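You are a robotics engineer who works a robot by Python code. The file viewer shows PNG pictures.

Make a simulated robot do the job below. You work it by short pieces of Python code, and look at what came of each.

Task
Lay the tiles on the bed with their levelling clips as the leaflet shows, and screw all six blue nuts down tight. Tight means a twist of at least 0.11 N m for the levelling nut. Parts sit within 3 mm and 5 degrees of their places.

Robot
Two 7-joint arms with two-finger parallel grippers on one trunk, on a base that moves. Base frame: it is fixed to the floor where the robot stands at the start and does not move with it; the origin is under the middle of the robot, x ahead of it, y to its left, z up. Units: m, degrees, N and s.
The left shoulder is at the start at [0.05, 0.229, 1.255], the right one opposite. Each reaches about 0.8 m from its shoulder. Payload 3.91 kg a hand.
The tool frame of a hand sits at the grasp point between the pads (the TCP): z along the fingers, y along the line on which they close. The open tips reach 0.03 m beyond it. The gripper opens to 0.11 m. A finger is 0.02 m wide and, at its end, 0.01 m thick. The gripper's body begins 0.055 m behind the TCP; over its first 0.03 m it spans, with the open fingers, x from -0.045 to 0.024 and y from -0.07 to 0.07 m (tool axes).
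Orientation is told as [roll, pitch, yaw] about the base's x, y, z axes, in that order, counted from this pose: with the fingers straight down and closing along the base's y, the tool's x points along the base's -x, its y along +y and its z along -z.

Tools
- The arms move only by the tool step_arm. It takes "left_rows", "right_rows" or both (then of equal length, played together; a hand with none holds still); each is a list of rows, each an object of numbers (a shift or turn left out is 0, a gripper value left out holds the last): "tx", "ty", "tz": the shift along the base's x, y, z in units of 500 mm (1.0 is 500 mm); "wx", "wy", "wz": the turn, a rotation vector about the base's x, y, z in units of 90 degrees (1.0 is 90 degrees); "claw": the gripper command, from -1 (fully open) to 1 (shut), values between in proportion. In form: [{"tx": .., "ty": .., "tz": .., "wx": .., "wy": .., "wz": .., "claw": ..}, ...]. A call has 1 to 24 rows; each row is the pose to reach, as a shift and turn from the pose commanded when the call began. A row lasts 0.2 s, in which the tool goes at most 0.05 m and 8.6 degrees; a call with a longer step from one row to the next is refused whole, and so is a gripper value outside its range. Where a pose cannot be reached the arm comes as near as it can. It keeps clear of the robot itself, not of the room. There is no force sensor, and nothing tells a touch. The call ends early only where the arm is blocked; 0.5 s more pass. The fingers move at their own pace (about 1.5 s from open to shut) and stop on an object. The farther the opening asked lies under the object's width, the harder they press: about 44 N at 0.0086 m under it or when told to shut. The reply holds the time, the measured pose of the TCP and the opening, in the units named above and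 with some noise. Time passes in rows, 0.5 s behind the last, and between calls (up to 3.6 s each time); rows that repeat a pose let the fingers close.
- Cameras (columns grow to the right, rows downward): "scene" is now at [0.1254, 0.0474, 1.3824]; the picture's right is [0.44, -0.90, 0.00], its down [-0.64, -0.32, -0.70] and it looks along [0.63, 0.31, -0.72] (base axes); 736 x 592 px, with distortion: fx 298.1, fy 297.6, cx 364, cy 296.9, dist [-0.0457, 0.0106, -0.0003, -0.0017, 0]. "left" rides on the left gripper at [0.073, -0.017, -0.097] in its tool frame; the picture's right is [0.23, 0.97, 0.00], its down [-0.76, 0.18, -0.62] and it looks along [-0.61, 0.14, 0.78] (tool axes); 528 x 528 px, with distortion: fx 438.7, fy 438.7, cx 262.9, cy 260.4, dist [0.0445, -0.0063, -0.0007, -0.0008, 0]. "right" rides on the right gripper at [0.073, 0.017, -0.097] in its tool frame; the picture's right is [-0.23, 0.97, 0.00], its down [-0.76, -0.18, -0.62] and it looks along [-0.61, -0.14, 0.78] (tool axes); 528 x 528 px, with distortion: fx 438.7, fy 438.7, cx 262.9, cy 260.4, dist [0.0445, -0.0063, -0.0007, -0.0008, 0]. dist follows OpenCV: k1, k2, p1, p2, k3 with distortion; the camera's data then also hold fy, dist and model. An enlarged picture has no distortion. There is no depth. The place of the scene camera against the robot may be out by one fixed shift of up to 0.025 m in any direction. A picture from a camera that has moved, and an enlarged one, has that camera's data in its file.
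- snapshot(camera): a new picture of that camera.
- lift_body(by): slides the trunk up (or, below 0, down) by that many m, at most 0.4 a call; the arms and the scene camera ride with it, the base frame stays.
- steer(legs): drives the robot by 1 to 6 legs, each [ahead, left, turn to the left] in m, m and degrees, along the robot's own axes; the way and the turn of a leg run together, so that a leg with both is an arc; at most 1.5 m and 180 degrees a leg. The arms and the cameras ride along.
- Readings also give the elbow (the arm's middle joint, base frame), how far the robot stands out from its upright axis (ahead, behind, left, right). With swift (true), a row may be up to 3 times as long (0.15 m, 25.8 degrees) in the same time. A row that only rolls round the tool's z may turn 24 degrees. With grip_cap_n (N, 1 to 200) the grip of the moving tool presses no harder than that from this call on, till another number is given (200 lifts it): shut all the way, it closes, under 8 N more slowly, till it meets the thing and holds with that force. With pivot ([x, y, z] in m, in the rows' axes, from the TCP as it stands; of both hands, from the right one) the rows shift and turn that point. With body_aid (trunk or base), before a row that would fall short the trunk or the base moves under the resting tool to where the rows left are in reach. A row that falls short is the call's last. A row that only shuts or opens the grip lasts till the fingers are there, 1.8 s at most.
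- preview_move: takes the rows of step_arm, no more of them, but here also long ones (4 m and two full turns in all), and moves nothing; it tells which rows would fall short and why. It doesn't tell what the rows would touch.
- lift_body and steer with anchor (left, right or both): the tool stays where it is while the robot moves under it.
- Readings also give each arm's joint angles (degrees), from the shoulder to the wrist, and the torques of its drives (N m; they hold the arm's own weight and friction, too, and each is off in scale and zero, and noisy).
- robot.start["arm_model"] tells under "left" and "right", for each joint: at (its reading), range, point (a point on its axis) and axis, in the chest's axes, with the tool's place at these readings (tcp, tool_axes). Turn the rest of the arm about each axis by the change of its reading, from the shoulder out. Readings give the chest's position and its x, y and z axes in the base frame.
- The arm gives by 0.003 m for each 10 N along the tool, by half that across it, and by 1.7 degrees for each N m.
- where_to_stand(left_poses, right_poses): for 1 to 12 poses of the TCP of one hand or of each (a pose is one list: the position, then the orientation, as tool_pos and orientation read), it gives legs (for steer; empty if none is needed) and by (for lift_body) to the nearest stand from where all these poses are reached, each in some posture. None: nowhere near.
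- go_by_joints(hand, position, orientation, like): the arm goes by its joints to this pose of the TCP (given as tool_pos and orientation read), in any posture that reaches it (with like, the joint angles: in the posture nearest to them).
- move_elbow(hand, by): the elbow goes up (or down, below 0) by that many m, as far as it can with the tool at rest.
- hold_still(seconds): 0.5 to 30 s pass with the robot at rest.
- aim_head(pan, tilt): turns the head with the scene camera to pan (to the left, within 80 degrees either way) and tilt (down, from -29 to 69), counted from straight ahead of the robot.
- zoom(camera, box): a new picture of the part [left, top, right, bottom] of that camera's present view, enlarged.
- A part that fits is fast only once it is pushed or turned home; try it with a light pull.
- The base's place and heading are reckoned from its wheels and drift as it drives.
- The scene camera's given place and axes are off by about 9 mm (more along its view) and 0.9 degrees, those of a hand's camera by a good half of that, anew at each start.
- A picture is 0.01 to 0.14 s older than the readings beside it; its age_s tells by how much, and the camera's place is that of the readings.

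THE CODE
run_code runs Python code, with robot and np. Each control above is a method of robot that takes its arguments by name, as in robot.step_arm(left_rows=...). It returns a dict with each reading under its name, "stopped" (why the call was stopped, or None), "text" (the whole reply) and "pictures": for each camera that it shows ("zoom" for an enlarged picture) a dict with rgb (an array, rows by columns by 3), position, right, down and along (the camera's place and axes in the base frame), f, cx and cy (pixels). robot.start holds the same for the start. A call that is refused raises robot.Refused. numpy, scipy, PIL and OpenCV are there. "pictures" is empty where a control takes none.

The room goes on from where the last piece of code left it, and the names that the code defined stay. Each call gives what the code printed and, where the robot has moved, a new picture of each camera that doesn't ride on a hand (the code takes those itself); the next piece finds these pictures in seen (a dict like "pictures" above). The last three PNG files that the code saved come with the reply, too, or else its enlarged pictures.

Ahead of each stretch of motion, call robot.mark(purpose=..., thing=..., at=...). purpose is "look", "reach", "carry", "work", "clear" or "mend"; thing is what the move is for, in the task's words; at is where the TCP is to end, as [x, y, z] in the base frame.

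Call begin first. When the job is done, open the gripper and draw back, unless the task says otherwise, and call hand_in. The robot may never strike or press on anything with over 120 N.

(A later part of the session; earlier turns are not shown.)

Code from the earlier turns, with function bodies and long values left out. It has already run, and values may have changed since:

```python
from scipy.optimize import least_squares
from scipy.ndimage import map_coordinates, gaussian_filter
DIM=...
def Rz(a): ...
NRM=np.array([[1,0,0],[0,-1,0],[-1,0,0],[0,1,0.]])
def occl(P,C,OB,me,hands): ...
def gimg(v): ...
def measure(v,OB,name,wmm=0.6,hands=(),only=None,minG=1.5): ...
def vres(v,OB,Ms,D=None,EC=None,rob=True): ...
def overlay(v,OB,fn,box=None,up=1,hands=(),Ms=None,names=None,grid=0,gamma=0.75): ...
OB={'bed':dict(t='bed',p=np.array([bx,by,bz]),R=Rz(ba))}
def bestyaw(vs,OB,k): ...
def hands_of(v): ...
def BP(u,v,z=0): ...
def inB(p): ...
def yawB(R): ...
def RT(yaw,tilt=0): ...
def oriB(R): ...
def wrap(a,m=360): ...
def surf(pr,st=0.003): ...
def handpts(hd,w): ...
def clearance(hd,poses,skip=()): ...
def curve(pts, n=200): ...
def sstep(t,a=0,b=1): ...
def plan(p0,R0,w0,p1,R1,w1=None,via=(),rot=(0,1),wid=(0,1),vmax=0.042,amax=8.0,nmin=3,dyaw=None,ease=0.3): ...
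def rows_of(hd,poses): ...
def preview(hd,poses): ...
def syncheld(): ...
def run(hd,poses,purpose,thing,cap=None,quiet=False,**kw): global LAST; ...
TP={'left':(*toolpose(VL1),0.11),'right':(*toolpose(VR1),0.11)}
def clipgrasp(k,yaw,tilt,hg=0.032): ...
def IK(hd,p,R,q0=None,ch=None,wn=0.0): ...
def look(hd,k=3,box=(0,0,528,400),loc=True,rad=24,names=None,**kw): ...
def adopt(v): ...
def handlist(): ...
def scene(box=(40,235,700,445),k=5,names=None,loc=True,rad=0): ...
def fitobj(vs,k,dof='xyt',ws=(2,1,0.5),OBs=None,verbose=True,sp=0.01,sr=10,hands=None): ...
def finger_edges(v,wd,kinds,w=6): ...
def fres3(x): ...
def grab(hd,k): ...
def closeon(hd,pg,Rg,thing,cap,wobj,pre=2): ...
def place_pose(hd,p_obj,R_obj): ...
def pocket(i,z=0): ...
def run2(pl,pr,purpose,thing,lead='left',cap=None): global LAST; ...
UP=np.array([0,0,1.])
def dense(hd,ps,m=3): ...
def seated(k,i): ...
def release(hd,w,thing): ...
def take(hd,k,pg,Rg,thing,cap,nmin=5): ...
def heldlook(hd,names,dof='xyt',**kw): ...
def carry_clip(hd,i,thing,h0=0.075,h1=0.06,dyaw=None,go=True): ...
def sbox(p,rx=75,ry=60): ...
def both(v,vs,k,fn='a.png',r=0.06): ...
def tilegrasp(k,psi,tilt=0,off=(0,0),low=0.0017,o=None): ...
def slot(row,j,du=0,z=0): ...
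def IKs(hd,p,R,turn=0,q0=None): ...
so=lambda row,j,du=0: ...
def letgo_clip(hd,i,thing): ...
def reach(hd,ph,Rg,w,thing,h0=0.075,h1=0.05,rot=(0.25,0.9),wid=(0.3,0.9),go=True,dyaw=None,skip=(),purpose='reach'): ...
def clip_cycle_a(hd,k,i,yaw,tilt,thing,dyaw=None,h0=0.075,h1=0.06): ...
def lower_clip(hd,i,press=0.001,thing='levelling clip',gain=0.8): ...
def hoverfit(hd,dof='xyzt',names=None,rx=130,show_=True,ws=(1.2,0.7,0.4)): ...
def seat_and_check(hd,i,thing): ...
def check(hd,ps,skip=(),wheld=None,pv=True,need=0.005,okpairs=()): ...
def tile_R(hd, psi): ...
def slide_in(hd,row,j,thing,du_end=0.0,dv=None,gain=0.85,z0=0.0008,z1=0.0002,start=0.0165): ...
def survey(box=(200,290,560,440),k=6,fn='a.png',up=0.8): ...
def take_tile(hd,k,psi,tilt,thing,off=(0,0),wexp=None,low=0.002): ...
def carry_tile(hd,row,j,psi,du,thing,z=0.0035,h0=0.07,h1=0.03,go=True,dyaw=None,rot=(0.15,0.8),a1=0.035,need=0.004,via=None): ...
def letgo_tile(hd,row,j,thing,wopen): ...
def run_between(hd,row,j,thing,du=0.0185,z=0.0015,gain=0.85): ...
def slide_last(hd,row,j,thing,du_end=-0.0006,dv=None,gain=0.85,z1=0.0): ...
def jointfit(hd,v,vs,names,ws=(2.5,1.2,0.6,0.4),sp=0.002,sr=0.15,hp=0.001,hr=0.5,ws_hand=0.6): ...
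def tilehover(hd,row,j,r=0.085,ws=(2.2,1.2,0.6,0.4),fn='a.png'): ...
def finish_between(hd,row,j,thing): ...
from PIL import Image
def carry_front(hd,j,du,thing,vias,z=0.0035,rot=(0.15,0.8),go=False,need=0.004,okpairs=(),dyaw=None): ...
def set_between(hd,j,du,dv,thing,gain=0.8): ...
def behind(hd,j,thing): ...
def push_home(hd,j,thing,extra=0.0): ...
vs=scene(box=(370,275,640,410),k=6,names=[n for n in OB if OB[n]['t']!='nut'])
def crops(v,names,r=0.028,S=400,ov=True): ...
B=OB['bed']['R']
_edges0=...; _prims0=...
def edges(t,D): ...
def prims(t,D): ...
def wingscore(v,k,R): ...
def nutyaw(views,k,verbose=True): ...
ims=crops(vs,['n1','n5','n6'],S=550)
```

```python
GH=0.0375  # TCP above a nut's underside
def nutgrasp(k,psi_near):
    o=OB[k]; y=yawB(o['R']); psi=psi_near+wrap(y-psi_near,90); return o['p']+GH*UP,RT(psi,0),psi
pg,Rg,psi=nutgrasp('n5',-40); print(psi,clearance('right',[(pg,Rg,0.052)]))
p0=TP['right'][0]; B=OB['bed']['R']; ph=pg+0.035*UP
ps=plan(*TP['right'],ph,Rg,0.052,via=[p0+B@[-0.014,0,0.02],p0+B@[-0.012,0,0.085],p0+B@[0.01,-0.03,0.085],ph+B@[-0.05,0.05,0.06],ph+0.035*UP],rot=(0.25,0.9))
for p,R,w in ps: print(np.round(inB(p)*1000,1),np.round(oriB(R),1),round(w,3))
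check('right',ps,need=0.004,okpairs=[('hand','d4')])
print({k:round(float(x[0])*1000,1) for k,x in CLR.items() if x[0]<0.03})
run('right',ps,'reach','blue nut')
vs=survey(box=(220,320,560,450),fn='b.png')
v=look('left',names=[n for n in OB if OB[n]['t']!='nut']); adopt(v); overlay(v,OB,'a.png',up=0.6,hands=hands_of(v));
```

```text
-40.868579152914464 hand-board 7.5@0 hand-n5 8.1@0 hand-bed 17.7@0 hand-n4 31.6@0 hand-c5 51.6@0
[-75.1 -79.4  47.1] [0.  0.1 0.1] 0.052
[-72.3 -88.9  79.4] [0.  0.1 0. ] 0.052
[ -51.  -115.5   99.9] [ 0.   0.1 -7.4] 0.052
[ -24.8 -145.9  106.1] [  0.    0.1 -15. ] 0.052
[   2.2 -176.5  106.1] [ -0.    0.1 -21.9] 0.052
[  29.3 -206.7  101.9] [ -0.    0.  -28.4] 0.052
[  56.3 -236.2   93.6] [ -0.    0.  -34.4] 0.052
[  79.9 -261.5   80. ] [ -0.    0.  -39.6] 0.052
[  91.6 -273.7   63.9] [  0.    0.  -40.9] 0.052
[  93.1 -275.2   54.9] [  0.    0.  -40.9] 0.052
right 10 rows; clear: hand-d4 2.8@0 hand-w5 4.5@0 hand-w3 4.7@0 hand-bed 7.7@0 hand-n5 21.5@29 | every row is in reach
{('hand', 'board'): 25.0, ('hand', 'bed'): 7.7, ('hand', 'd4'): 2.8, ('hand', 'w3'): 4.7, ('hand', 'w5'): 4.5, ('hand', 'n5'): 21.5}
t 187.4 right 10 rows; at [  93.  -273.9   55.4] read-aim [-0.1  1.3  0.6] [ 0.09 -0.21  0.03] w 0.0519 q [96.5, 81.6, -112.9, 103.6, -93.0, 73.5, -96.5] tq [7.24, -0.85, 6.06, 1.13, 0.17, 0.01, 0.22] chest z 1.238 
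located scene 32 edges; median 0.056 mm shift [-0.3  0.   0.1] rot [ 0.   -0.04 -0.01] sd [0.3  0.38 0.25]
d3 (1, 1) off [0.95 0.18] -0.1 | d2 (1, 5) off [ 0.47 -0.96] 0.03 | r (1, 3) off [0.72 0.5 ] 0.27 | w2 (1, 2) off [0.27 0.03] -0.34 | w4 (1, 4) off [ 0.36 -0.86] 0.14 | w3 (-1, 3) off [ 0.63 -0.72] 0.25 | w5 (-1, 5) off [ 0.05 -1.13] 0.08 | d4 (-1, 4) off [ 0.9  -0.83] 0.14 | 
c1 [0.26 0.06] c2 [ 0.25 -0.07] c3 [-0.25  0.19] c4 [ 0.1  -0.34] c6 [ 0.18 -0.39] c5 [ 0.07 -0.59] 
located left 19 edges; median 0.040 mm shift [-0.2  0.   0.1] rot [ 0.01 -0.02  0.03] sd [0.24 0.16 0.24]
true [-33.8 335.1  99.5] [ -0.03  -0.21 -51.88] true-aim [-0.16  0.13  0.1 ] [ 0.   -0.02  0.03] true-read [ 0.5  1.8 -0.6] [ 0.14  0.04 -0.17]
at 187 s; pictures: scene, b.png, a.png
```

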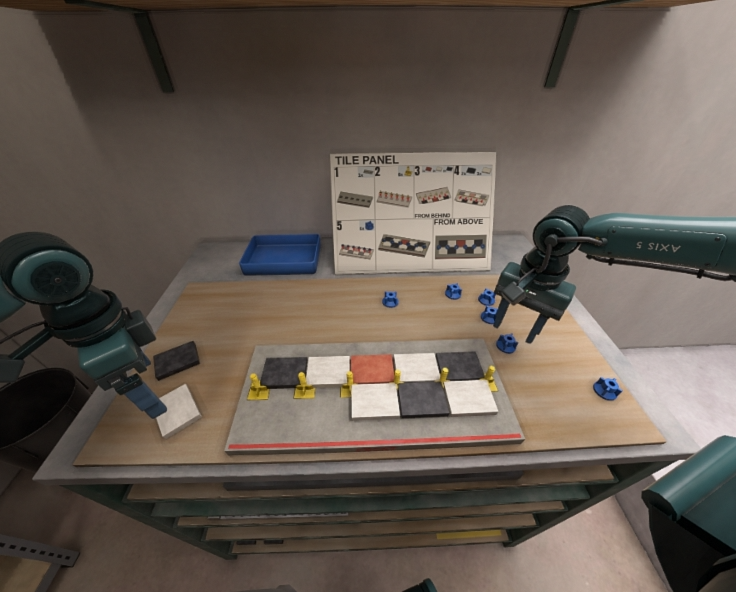

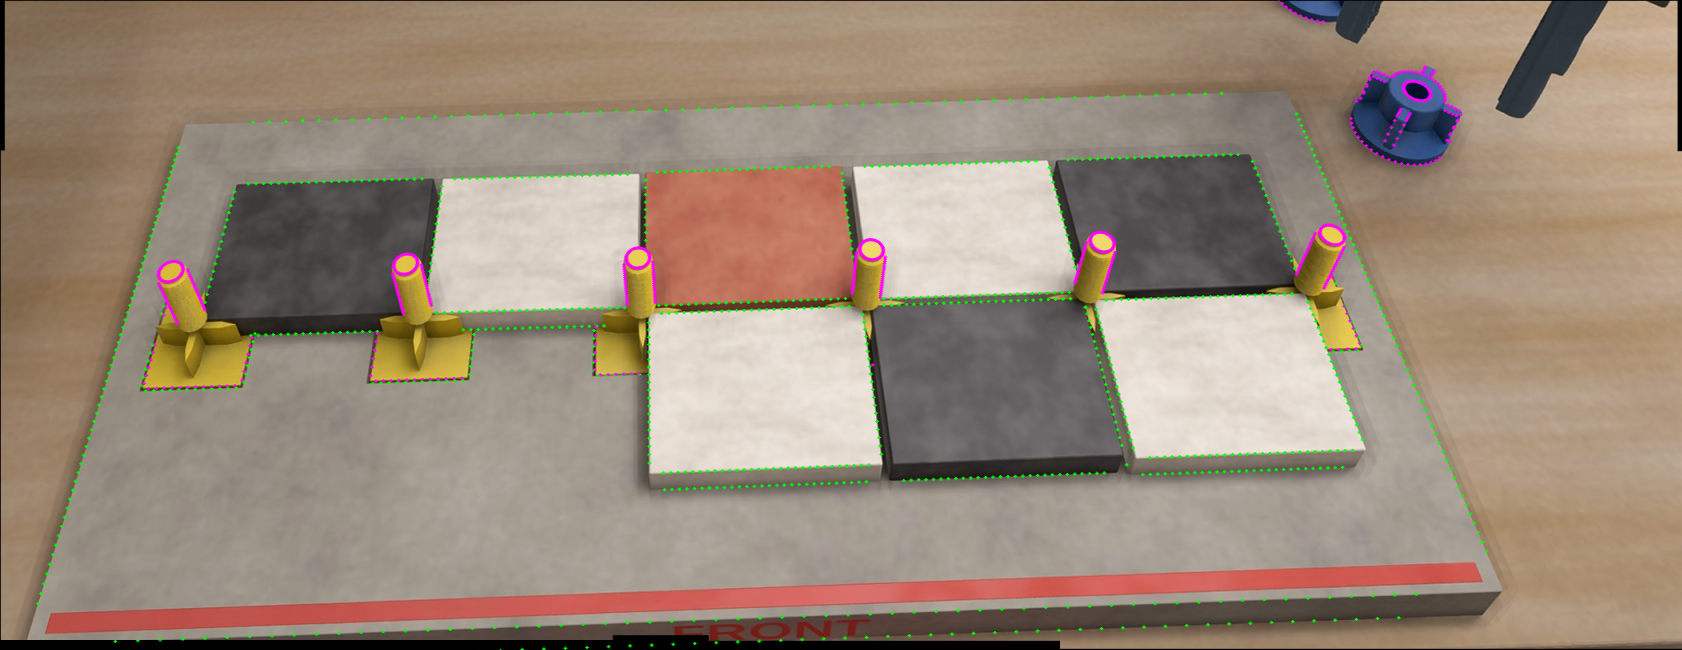

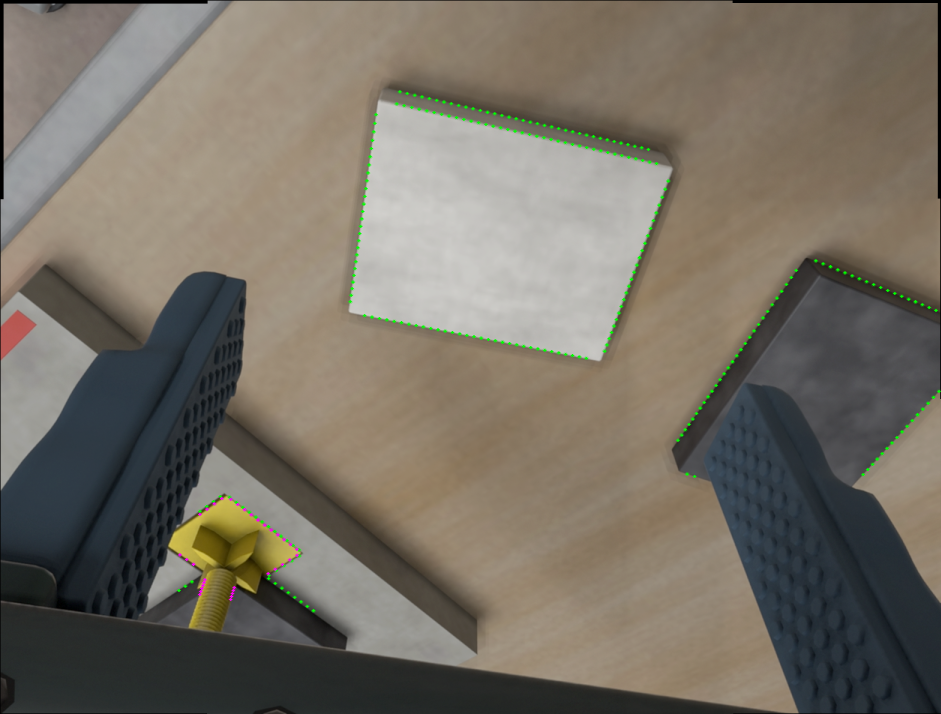

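```python
v=take_tile('left','w1',-51.2,0,'white tile',wexp=DIM['TL'])
ps=carry_front('left',1,0.023,'white tile',[('s',0,0,0.045),('s',-0.01,-0.005,0.058),('e',-0.02,0.07,0.04),('e',-0.018,0.005,0.03),('e',-0.01,0,0.008)],rot=(0.12,0.85),z=0.004,go=True)
print({k:round(float(x[0])*1000,1) for k,x in CLR.items() if x[0]<0.03})
v,vs=tilehover('left',-1,1)
```

```text
grasp clear hand-board 2.0@0 hand-w1 8.5@0 hand-d1 27.0@0 hand-bed 63.7@0 hand-c1 79.8@0
t 190.0 left 8 rows; at [-26.  333.4  14.4] read-aim [ 0.5 -0.9  0.1] [ 0.    0.   -0.04] w 0.0745 q [72.4, 36.8, -87.8, 90.1, 75.9, -81.6, -17.5] tq [12.97, 0.55, 6.26, 1.69, -0.01, -0.08, -0.01] chest z 1.238 
w1 at [-26.47 334.42 -17.24] ori [  0.     0.   128.87] moved [0.07 0.09 0.39] [0.   0.   0.03] edges [5] pts 239 med 0.039 sd [0.06 0.04 0.08 0.07]
[ 0.0231  0.1071 31.6056]
[-27.2 333.7  29.2] [  0.    0.  -51.2]
[-34.  320.3  52.9] [  0.    0.  -47.2]
[-43.  296.3  62.5] [  0.    0.  -39.8]
[-51.  269.4  66.1] [  0.    0.  -32.4]
[-57.5 241.8  66.5] [  0.    0.  -24.9]
[-62.3 214.7  64.3] [  0.    0.  -17.5]
[-64.7 189.5  59.4] [  0.    0.  -10.1]
[-63.9 169.4  51.8] [ 0.   0.  -3.3]
[-59.2 158.2  42.1] [ 0.   0.  -0.1]
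[-53.5 156.4  35.6] [ 0.   0.  -0.1]
left 10 rows; clear: w1-bed 4.3@29 w1-board 5.3@0 hand-bed 5.9@29 hand-board 6.9@0 w1-c2 9.0@29 | every row is in reach
t 192.5 left 10 rows; at [-52.8 155.8  35.7] read-aim [ 0.8 -0.6  0.1] [-0.   -0.1  -0.17] w 0.0744 q [71.3, 17.9, -87.4, 99.5, 71.8, -89.7, 60.7] tq [12.04, -0.53, 6.46, 1.97, -0.08, 0.02, -0.03] chest z 1.2371 
{('hand', 'board'): 6.9, ('hand', 'bed'): 5.9, ('hand', 'c1'): 27.5, ('w1', 'board'): 5.3, ('w1', 'bed'): 4.3, ('w1', 'd3'): 27.1, ('w1', 'c1'): 9.0, ('hand', 'c2'): 27.5, ('w1', 'c2'): 9.0, ('w1', 'w2'): 26.8}
located scene 32 edges; median 0.060 mm shift [-0.2 -0.4 -0.3] rot [ 0.06 -0.05  0.01] sd [0.37 0.5  0.31]
true [-53.2 154.8  35.1] [ 0.07 -0.14 -0.25] true-aim [ 0.33 -1.62 -0.47] [ 0.07 -0.14 -0.18] true-read [-1.  -1.1 -0.9] [ 0.07  0.11 -0.02]
w1 at [-53.26 154.88   3.59] [ -0.02   0.16 179.8 ] held [ 0.11  0.09 31.55] edges 21 3 med 0.032 0.155
off slot [-22.69  -1.6    3.59] clips [array([0.26, 0.06]), array([ 0.25, -0.07])]
at 192 s; pictures: scene, a.png
```

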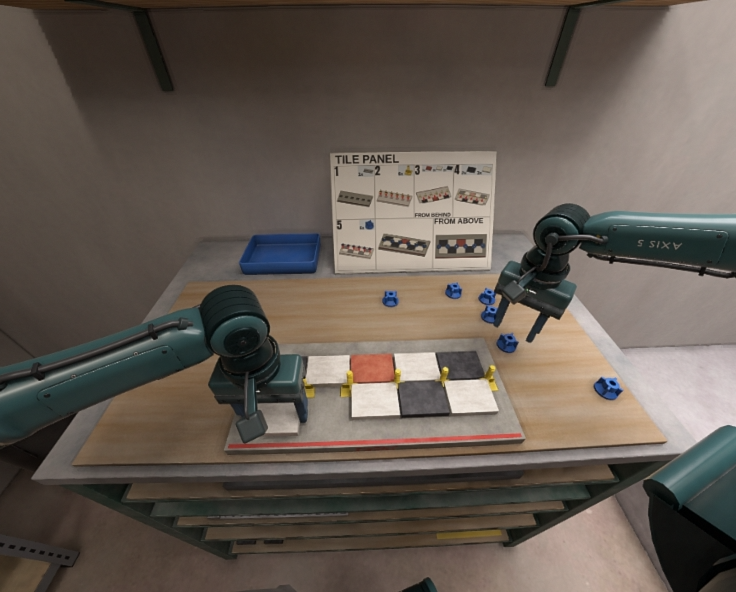

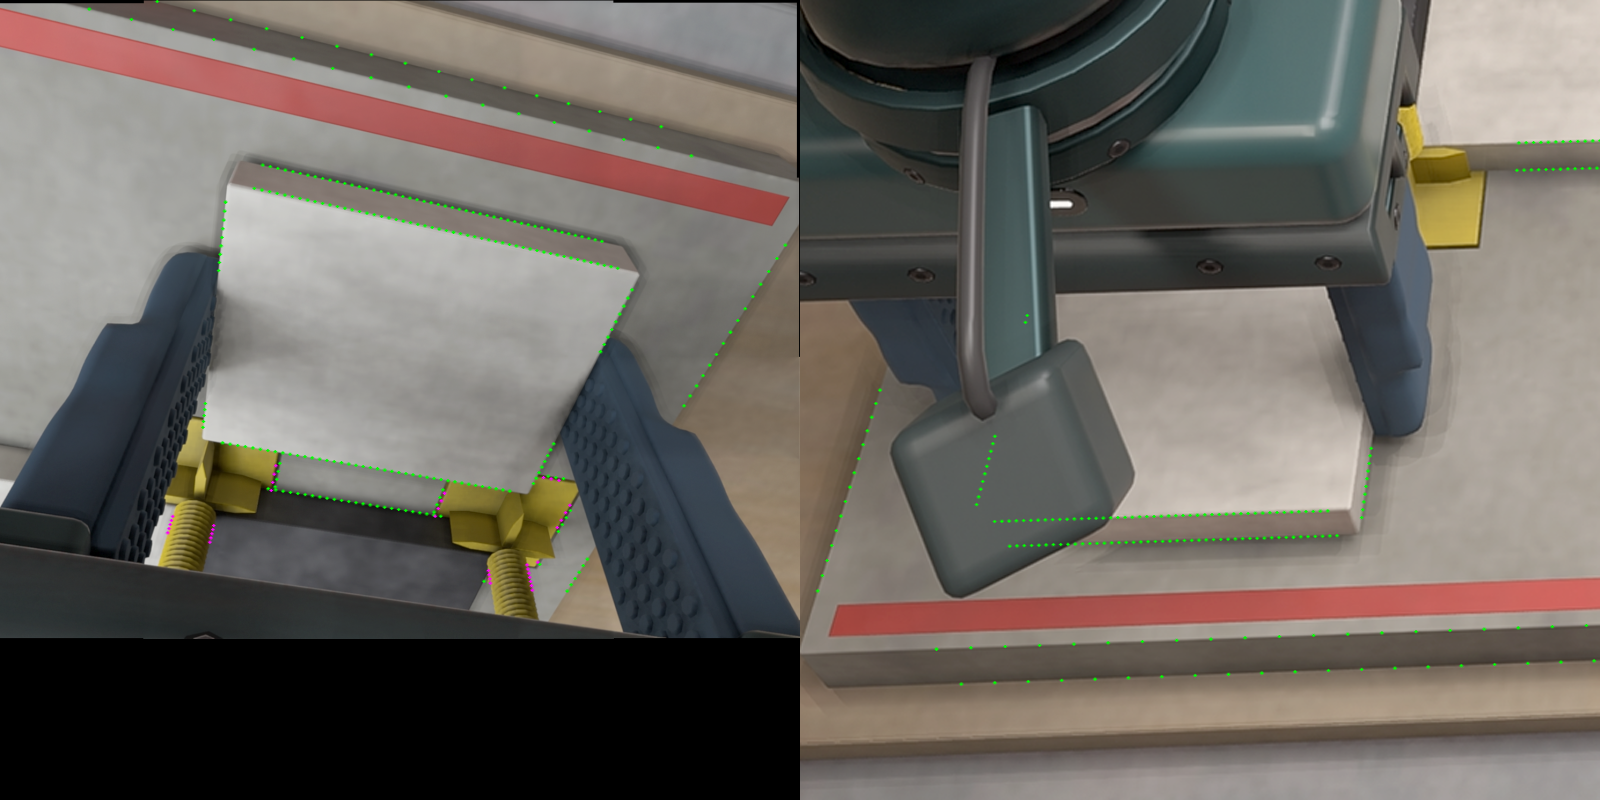

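```python
slide_in('left',-1,1,'white tile',du_end=0.0001,z1=0,gain=0.8)
v,vs=tilehover('left',-1,1,ws=(1,0.5,0.4))
```

```text
w1-c2 0.1@7 w1-bed 0.3@7 w1-c1 0.3@7 hand-bed 1.8@7 w1-d3 4.2@7 | every row is in reach
t 194.4 left 8 rows; at [-31.2 157.   32.6] read-aim [-0.7  0.9  1.1] [-0.05  0.42  0.25] w 0.0744 q [71.5, 15.6, -86.8, 93.3, 72.4, -89.3, 57.3] tq [13.04, -1.35, 6.25, 1.6, -0.04, -0.08, 0.04] chest z 1.2371 
located scene 34 edges; median 0.048 mm shift [-0.2 -0.1 -0.1] rot [ 0.02 -0.04  0.  ] sd [0.34 0.35 0.33]
true [-31.1 155.8  32.2] [-0.1   0.32  0.22] true-aim [-0.52 -0.29  0.64] [-0.15  0.34  0.31] true-read [-0.6 -1.3 -1. ] [-0.09  0.16  0.01]
w1 at [-31.35 155.8    0.67] [   0.07   -0.17 -179.72] held [ 0.09  0.11 31.53] edges 15 3 med 0.025 0.189
off slot [-0.78 -0.68  0.67] clips [array([0.26, 0.06]), array([ 0.25, -0.07])]
at 194 s; pictures: scene, a.png
```

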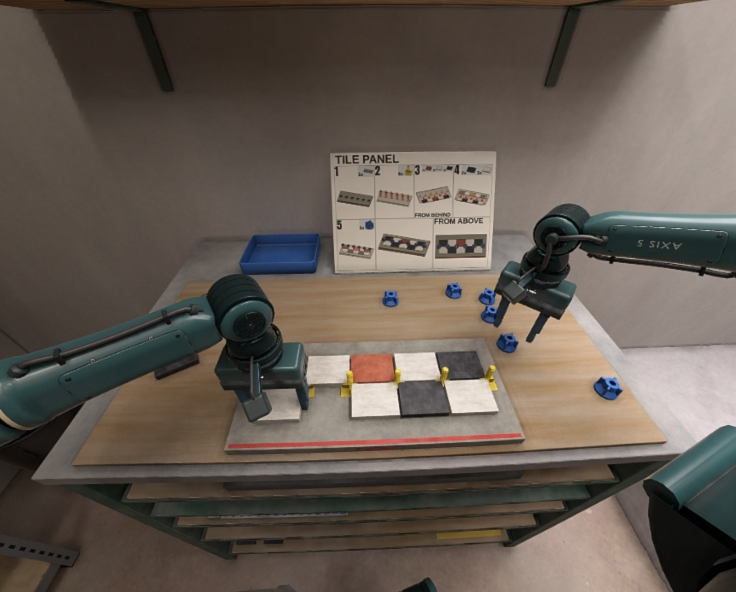

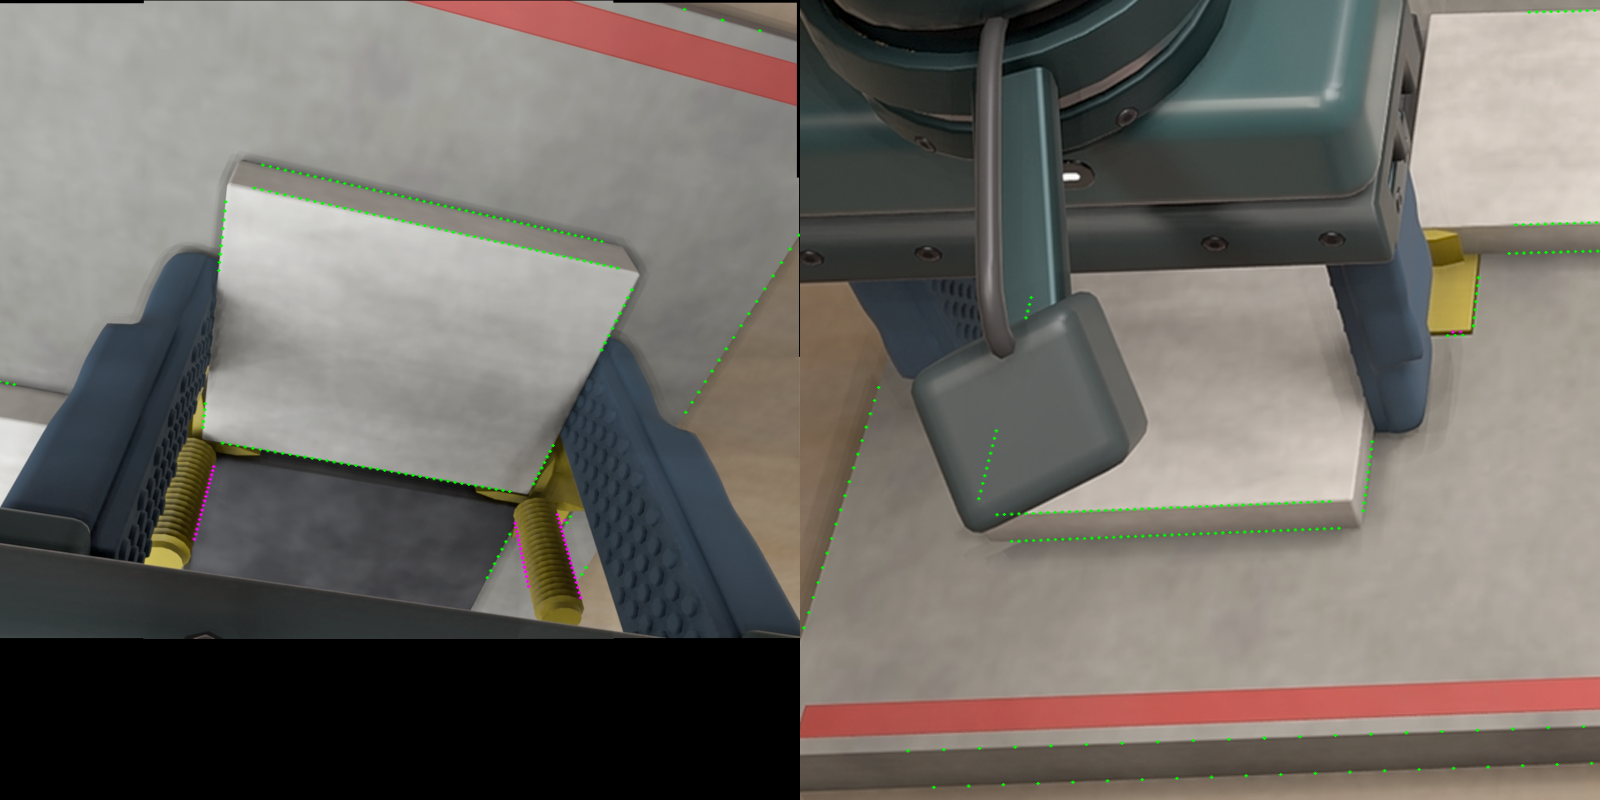

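```python
letgo_tile('left',-1,1,'white tile',0.086)
OFFD=(-0.012,0)
pg,Rg=tilegrasp('d1',29.8,0,off=OFFD,low=0.002); print('tile centre in tool',np.round(Rg.T@(OB['d1']['p']-pg)*1000,1))
p0=TP['left'][0]; B=OB['bed']['R']; ph=pg+0.045*UP
ps=plan(*TP['left'],ph,Rg,0.092,via=[p0+0.05*UP,p0+B@[-0.003,0,0.08],p0+B@[0.0,0.04,0.085],ph+B@[-0.03,-0.06,0.045],ph+0.025*UP],rot=(0.25,0.9),wid=(0.3,0.8))
for p,R,w in ps: print(np.round(inB(p)*1000,1),np.round(oriB(R),1),round(w,3))
check('left',ps,need=0.003)
print({k:round(float(x[0])*1000,1) for k,x in CLR.items() if x[0]<0.03})
run('left',ps,'reach','dark tile')
v=look('left',names=[n for n in OB if OB[n]['t']!='nut']); adopt(v)
vs=survey(box=(130,310,560,450),fn='b.png',up=0.6)
both(v,vs,'d1',r=0.1)
```

```text
tile centre in tool [-12.   0.  32.]
[-30.4 155.9  46. ] [-0.1  0.3  0.2] 0.086
[-30.  161.1  77.6] [-0.1  0.3  0.2] 0.086
[-20.9 189.2  99.4] [-0.1  0.3  4.2] 0.087
[ -6.3 223.9 103.9] [-0.   0.2 10. ] 0.088
[  9.8 258.3 102.6] [-0.   0.2 15.2] 0.089
[ 26.6 292.2  98. ] [-0.   0.1 20.1] 0.09
[ 43.6 325.3  90.5] [-0.   0.1 24.6] 0.091
[ 58.9 354.5  79.7] [-0.   0.  28.5] 0.092
[ 67.2 370.5  67.3] [ 0.   0.  29.8] 0.092
[ 68.6 373.2  59.4] [ 0.   0.  29.8] 0.092
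left 10 rows; clear: hand-w1 5.4@0 hand-bed 6.5@0 hand-c1 7.3@0 hand-c2 7.4@0 hand-w2 22.3@0 | every row is in reach
{('hand', 'board'): 23.8, ('hand', 'bed'): 6.5, ('hand', 'w1'): 5.4, ('hand', 'd3'): 23.7, ('hand', 'w2'): 22.3, ('hand', 'c1'): 7.3, ('hand', 'c2'): 7.4}
t 197.6 left 10 rows; at [ 68.5 374.7  59.1] read-aim [-0.   1.5 -0.2] [-0.12 -0.19  0.06] w 0.0914 q [76.0, 23.0, -78.6, 59.4, 75.9, -88.3, 44.9] tq [15.24, -0.32, 5.15, 1.28, -0.07, -0.01, -0.04] chest z 1.2376 
located left 4 edges; median 0.022 mm shift [ 0.1  1.3 -0.6] rot [ 0.03 -0.1   0.  ] sd [0.52 0.48 0.34]
true [ 69.3 374.4  58.9] [-0.06 -0.09 29.8 ] true-aim [ 0.73  1.19 -0.46] [-0.01 -0.1   0.  ] true-read [ 0.7 -0.3 -0.2] [ 0.04  0.09 -0.1 ]
located scene 39 edges; median 0.060 mm shift [-0.1  0.2  0.2] rot [-0.01 -0.02 -0.01] sd [0.23 0.21 0.2 ]
d3 (1, 1) off [0.94 0.2 ] -0.13 | d2 (1, 5) off [ 0.48 -0.91] 0.02 | r (1, 3) off [0.78 0.52] 0.25 | w2 (1, 2) off [0.3  0.02] -0.29 | w4 (1, 4) off [ 0.41 -0.73] 0.14 | w3 (-1, 3) off [ 0.68 -0.7 ] 0.26 | w5 (-1, 5) off [ 0.03 -1.07] 0.08 | d4 (-1, 4) off [ 0.96 -0.74] 0.16 | w1 (-1, 1) off [-0.14 -0.43] 0.22 | 
c1 [0.32 0.18] c2 [ 0.21 -0.15] c3 [-0.21  0.17] c4 [ 0.15 -0.29] c6 [ 0.22 -0.31] c5 [ 0.08 -0.53]
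at 198 s; pictures: scene, b.png, a.png
```

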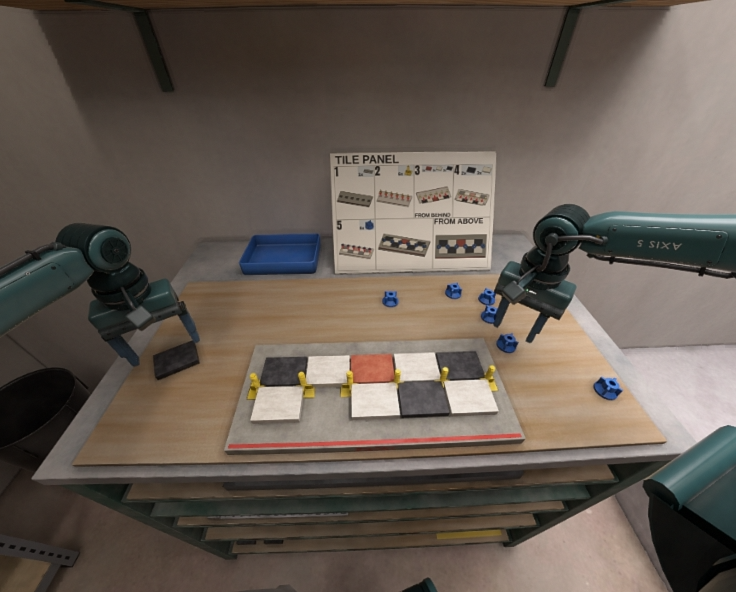

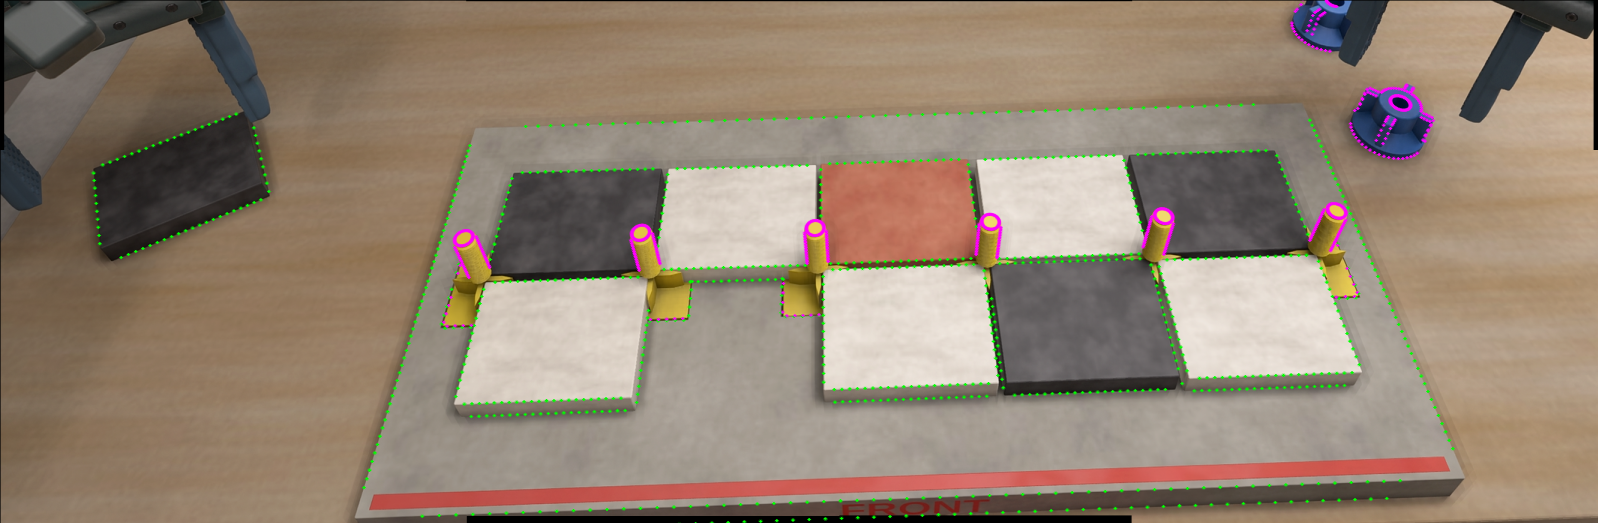

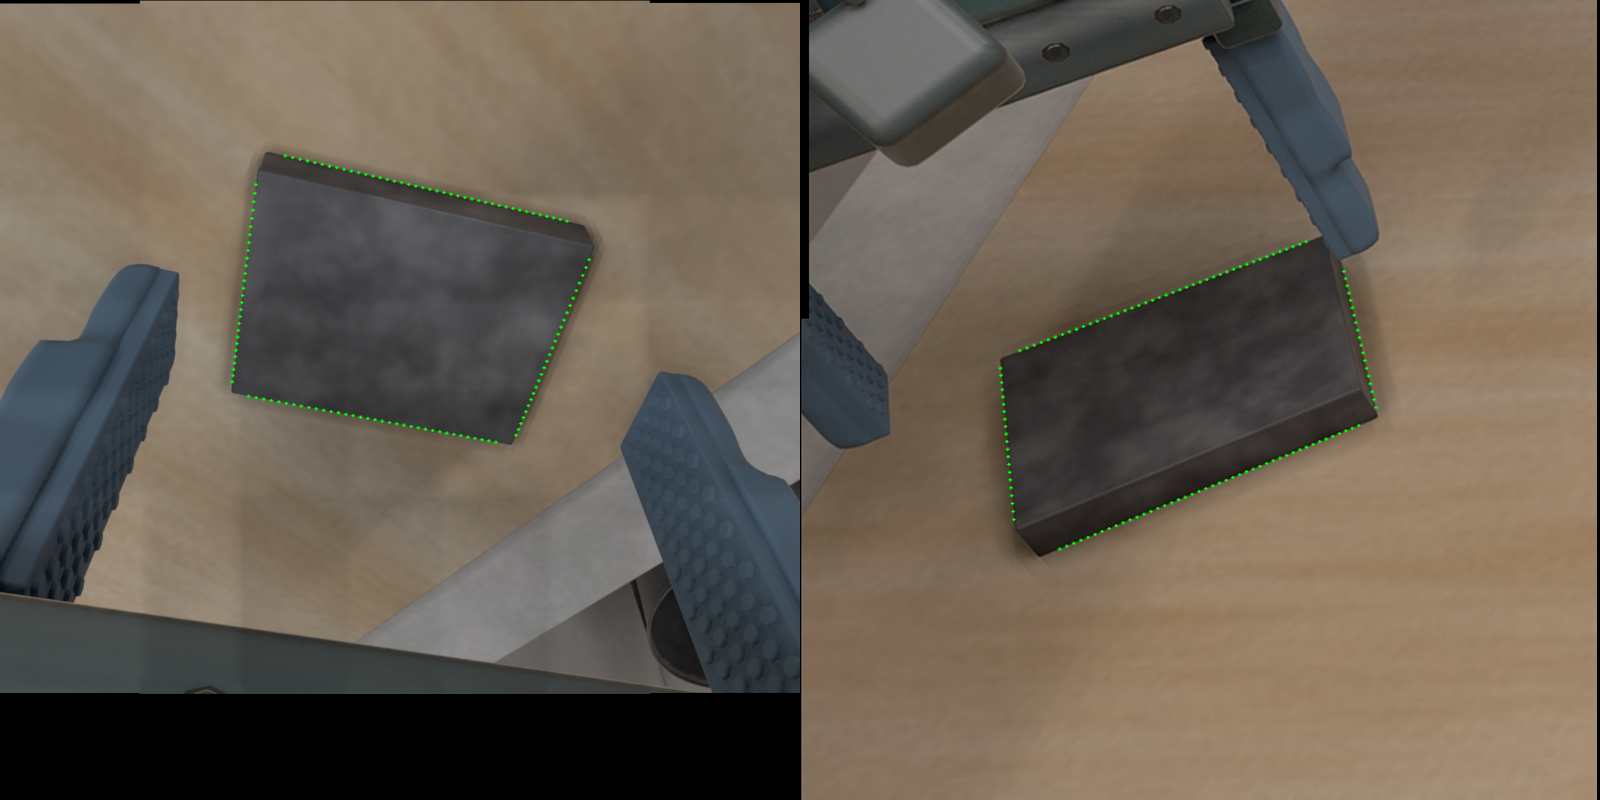

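```python
v=take_tile('left','d1',29.8,0,'dark tile',off=OFFD,wexp=DIM['TL'])
ps=carry_front('left',2,0.034,'dark tile',[('s',0,0,0.06),('s',-0.02,-0.01,0.08),('e',-0.01,0.2,0.045),('e',-0.02,0.08,0.04),('e',-0.01,0.0,0.035),('e',-0.004,0,0.015)],rot=(0.15,0.7),z=0.016)
print({k:round(float(x[0])*1000,1) for k,x in CLR.items() if x[0]<0.03})
p,R,w=ps[-1]; B=OB['bed']['R']
print(preview('left',ps+[(p+B@[0,0,-0.016],R,w),(p+B@[-0.03,0,0],R,w),(p+B@[-0.032,0,-0.016],R,w)]))
```

```text
grasp clear hand-board 2.0@0 hand-d1 8.5@0 hand-bed 89.0@0 hand-c1 91.2@0 hand-back 211.6@0
t 200.2 left 6 rows; at [ 68.  372.8  15.6] read-aim [-0.6 -0.4  1.3] [-0.04 -0.14  0.16] w 0.0746 q [72.8, 21.7, -81.0, 56.5, 75.2, -83.1, 44.1] tq [15.68, 0.24, 5.03, 1.07, -0.1, -0.19, 0.02] chest z 1.2377 
d1 at [ 79.7  379.72 -18.04] ori [ 0.    0.   29.84] moved [ 0.72  0.58 -0.41] [0.   0.   0.04] edges [4] pts 180 med 0.014 sd [0.05 0.07 0.08 0.09]
[-12.9103   0.1473  32.4065]
[ 67.7 372.7  29.6] [ 0.   0.  29.8]
[ 54.6 363.9  58.8] [ 0.   0.  29.8]
[ 27.1 340.6  75.6] [ 0.   0.  26.3]
[  0.  311.9  82.9] [ 0.  0. 22.]
[-24.2 280.1  86.2] [ 0.   0.  17.5]
[-45.1 245.8  87.3] [ 0.   0.  13.1]
[-62.1 209.5  86.5] [0.  0.  8.6]
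[-74.8 171.5  84.1] [0.  0.  4.4]
[-82.6 132.4  79.4] [0.  0.  0.6]
[-83.9  96.9  70.7] [ 0.  0. -0.]
[-80.   79.3  57.1] [ 0.  0. -0.]
[-77.5  78.1  48.4] [ 0.  0. -0.]
left 12 rows; clear: d1-board 4.7@0 d1-w1 5.3@35 d1-w3 6.0@35 hand-board 7.1@0 hand-w1 10.5@35 | every row is in reach
{('hand', 'board'): 7.1, ('hand', 'bed'): 18.7, ('hand', 'c1'): 24.1, ('d1', 'board'): 4.7, ('d1', 'bed'): 16.3, ('d1', 'c1'): 13.0, ('hand', 'w1'): 10.5, ('d1', 'w1'): 5.3, ('d1', 'c2'): 22.6, ('d1', 'c3'): 22.2, ('hand', 'w3'): 11.0, ('d1', 'w3'): 6.0}
every row is in reach
at 200 s; pictures: scene, 1531_zoom.png, 1532_zoom.png, 1533_zoom.png
```

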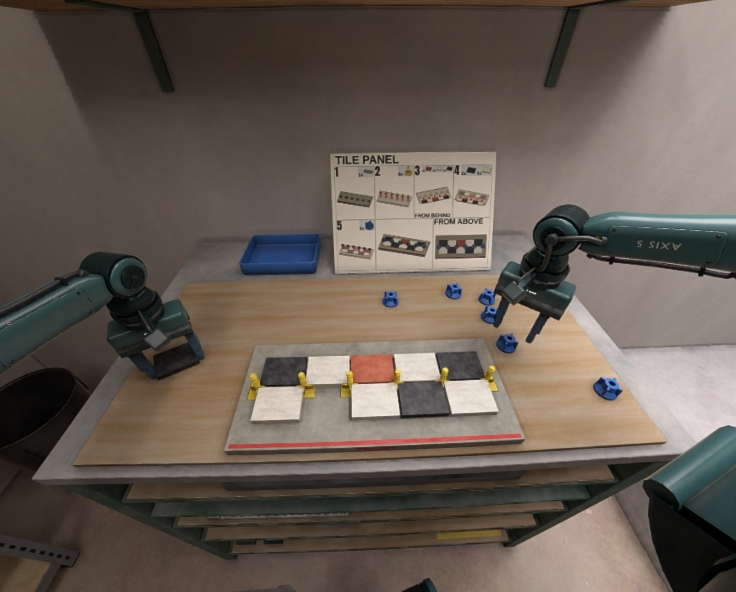

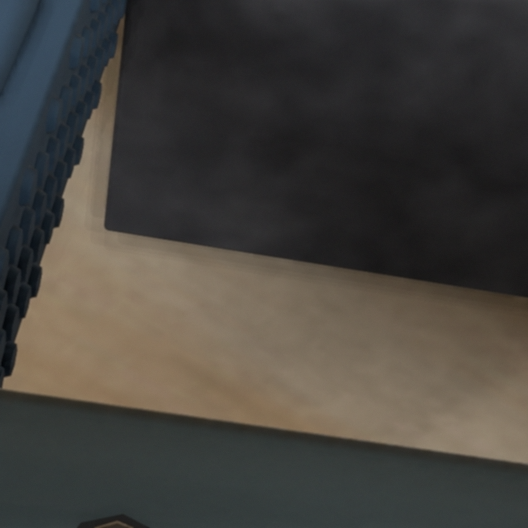

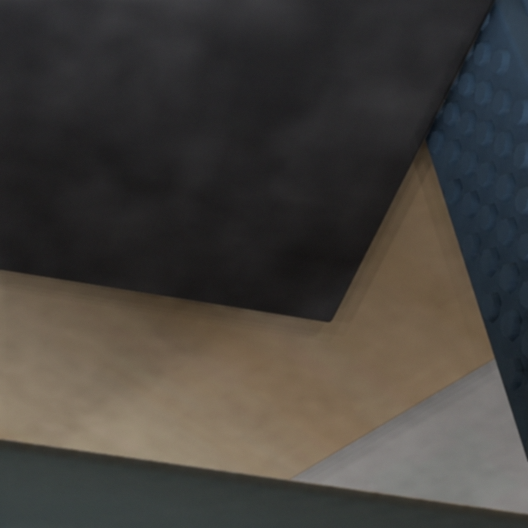

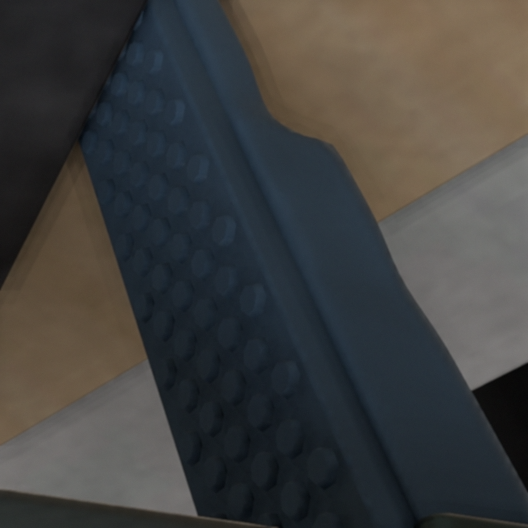

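```python
run('left',ps,'carry','dark tile')
v,vs=tilehover('left',-1,2)
```

```text
t 202.9 left 12 rows; at [-79.6  77.3  48.5] read-aim [-2.2 -0.8  0.1] [-0.   0.1  0.3] w 0.0746 q [71.3, 7.0, -88.3, 100.2, 71.6, -92.8, 72.4] tq [11.96, -1.18, 6.77, 2.37, -0.02, -0.02, 0.01] chest z 1.2377 
located scene 31 edges; median 0.048 mm shift [-0.   0.   0.1] rot [ 0.01 -0.01 -0.01] sd [0.41 0.6  0.32]
true [-78.9  76.5  48.2] [-0.16  0.09 -0.02] true-aim [-1.39 -1.6  -0.22] [-0.16  0.09  0.02] true-read [-1.2 -0.3 -0.1] [-0.2   0.14 -0.14]
d1 at [-66.17  76.42  16.08] [-0.12  0.48  0.05] held [-12.75   0.01  32.09] edges 20 1 med 0.044 0.030
off slot [-35.6   -1.82  16.08] clips [array([ 0.21, -0.15]), array([-0.21,  0.17])]
at 203 s; pictures: scene, a.png
```

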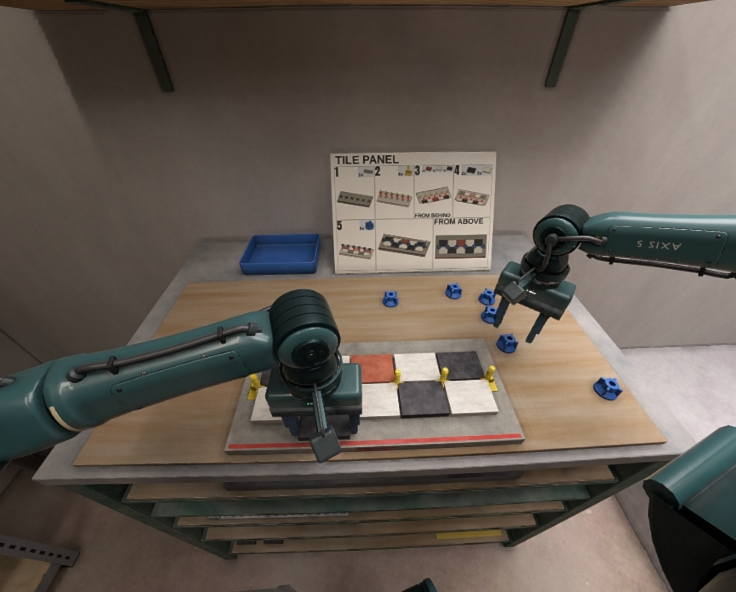

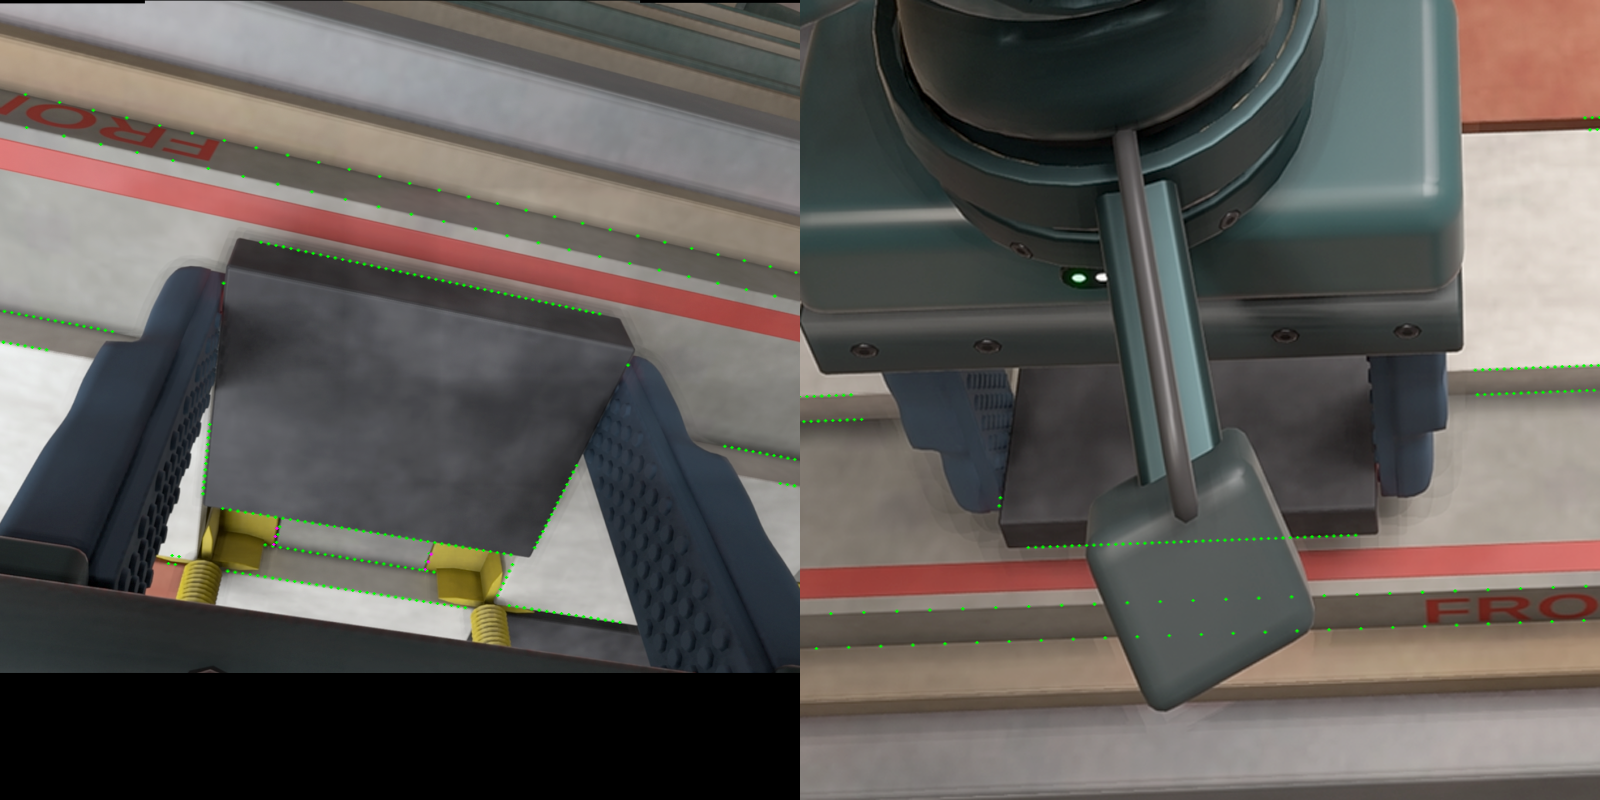

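```python
ps=set_between('left',2,0.0315,0.0001,'dark tile',gain=0.9)
run('left',ps,'carry','dark tile')
v,vs=tilehover('left',-1,2,ws=(1,0.5,0.4))
```

```text
d1-bed 0.3@4 hand-bed 2.2@4 d1-w1 2.7@1 d1-w3 3.8@3 hand-w1 5.2@3 | every row is in reach
t 204.0 left 5 rows; at [-73.8  80.6  32.5] read-aim [1.3 2.4 0.5] [ 0.14 -0.06  0.23] w 0.0746 q [70.0, 7.3, -89.4, 98.9, 69.8, -91.0, 71.1] tq [10.96, -1.3, 6.17, 2.05, -0.17, 0.03, 0.05] chest z 1.2377 
located scene 31 edges; median 0.049 mm shift [-0.1  0.1  0.1] rot [ 0.   -0.02 -0.01] sd [0.41 0.58 0.32]
true [-74.7  78.3  32.7] [ 0.02 -0.43  0.08] true-aim [0.32 0.12 0.74] [ 0.07 -0.08  0.15] true-read [ 0.4 -1.2  0.1] [0.1  0.17 0.1 ]
d1 at [-61.72  78.36   0.77] [ 0.04 -0.03  0.13] held [-12.74   0.03  32.07] edges 21 1 med 0.040 0.078
off slot [-31.15   0.12   0.77] clips [array([ 0.21, -0.15]), array([-0.21,  0.17])]
at 204 s; pictures: scene, a.png
```

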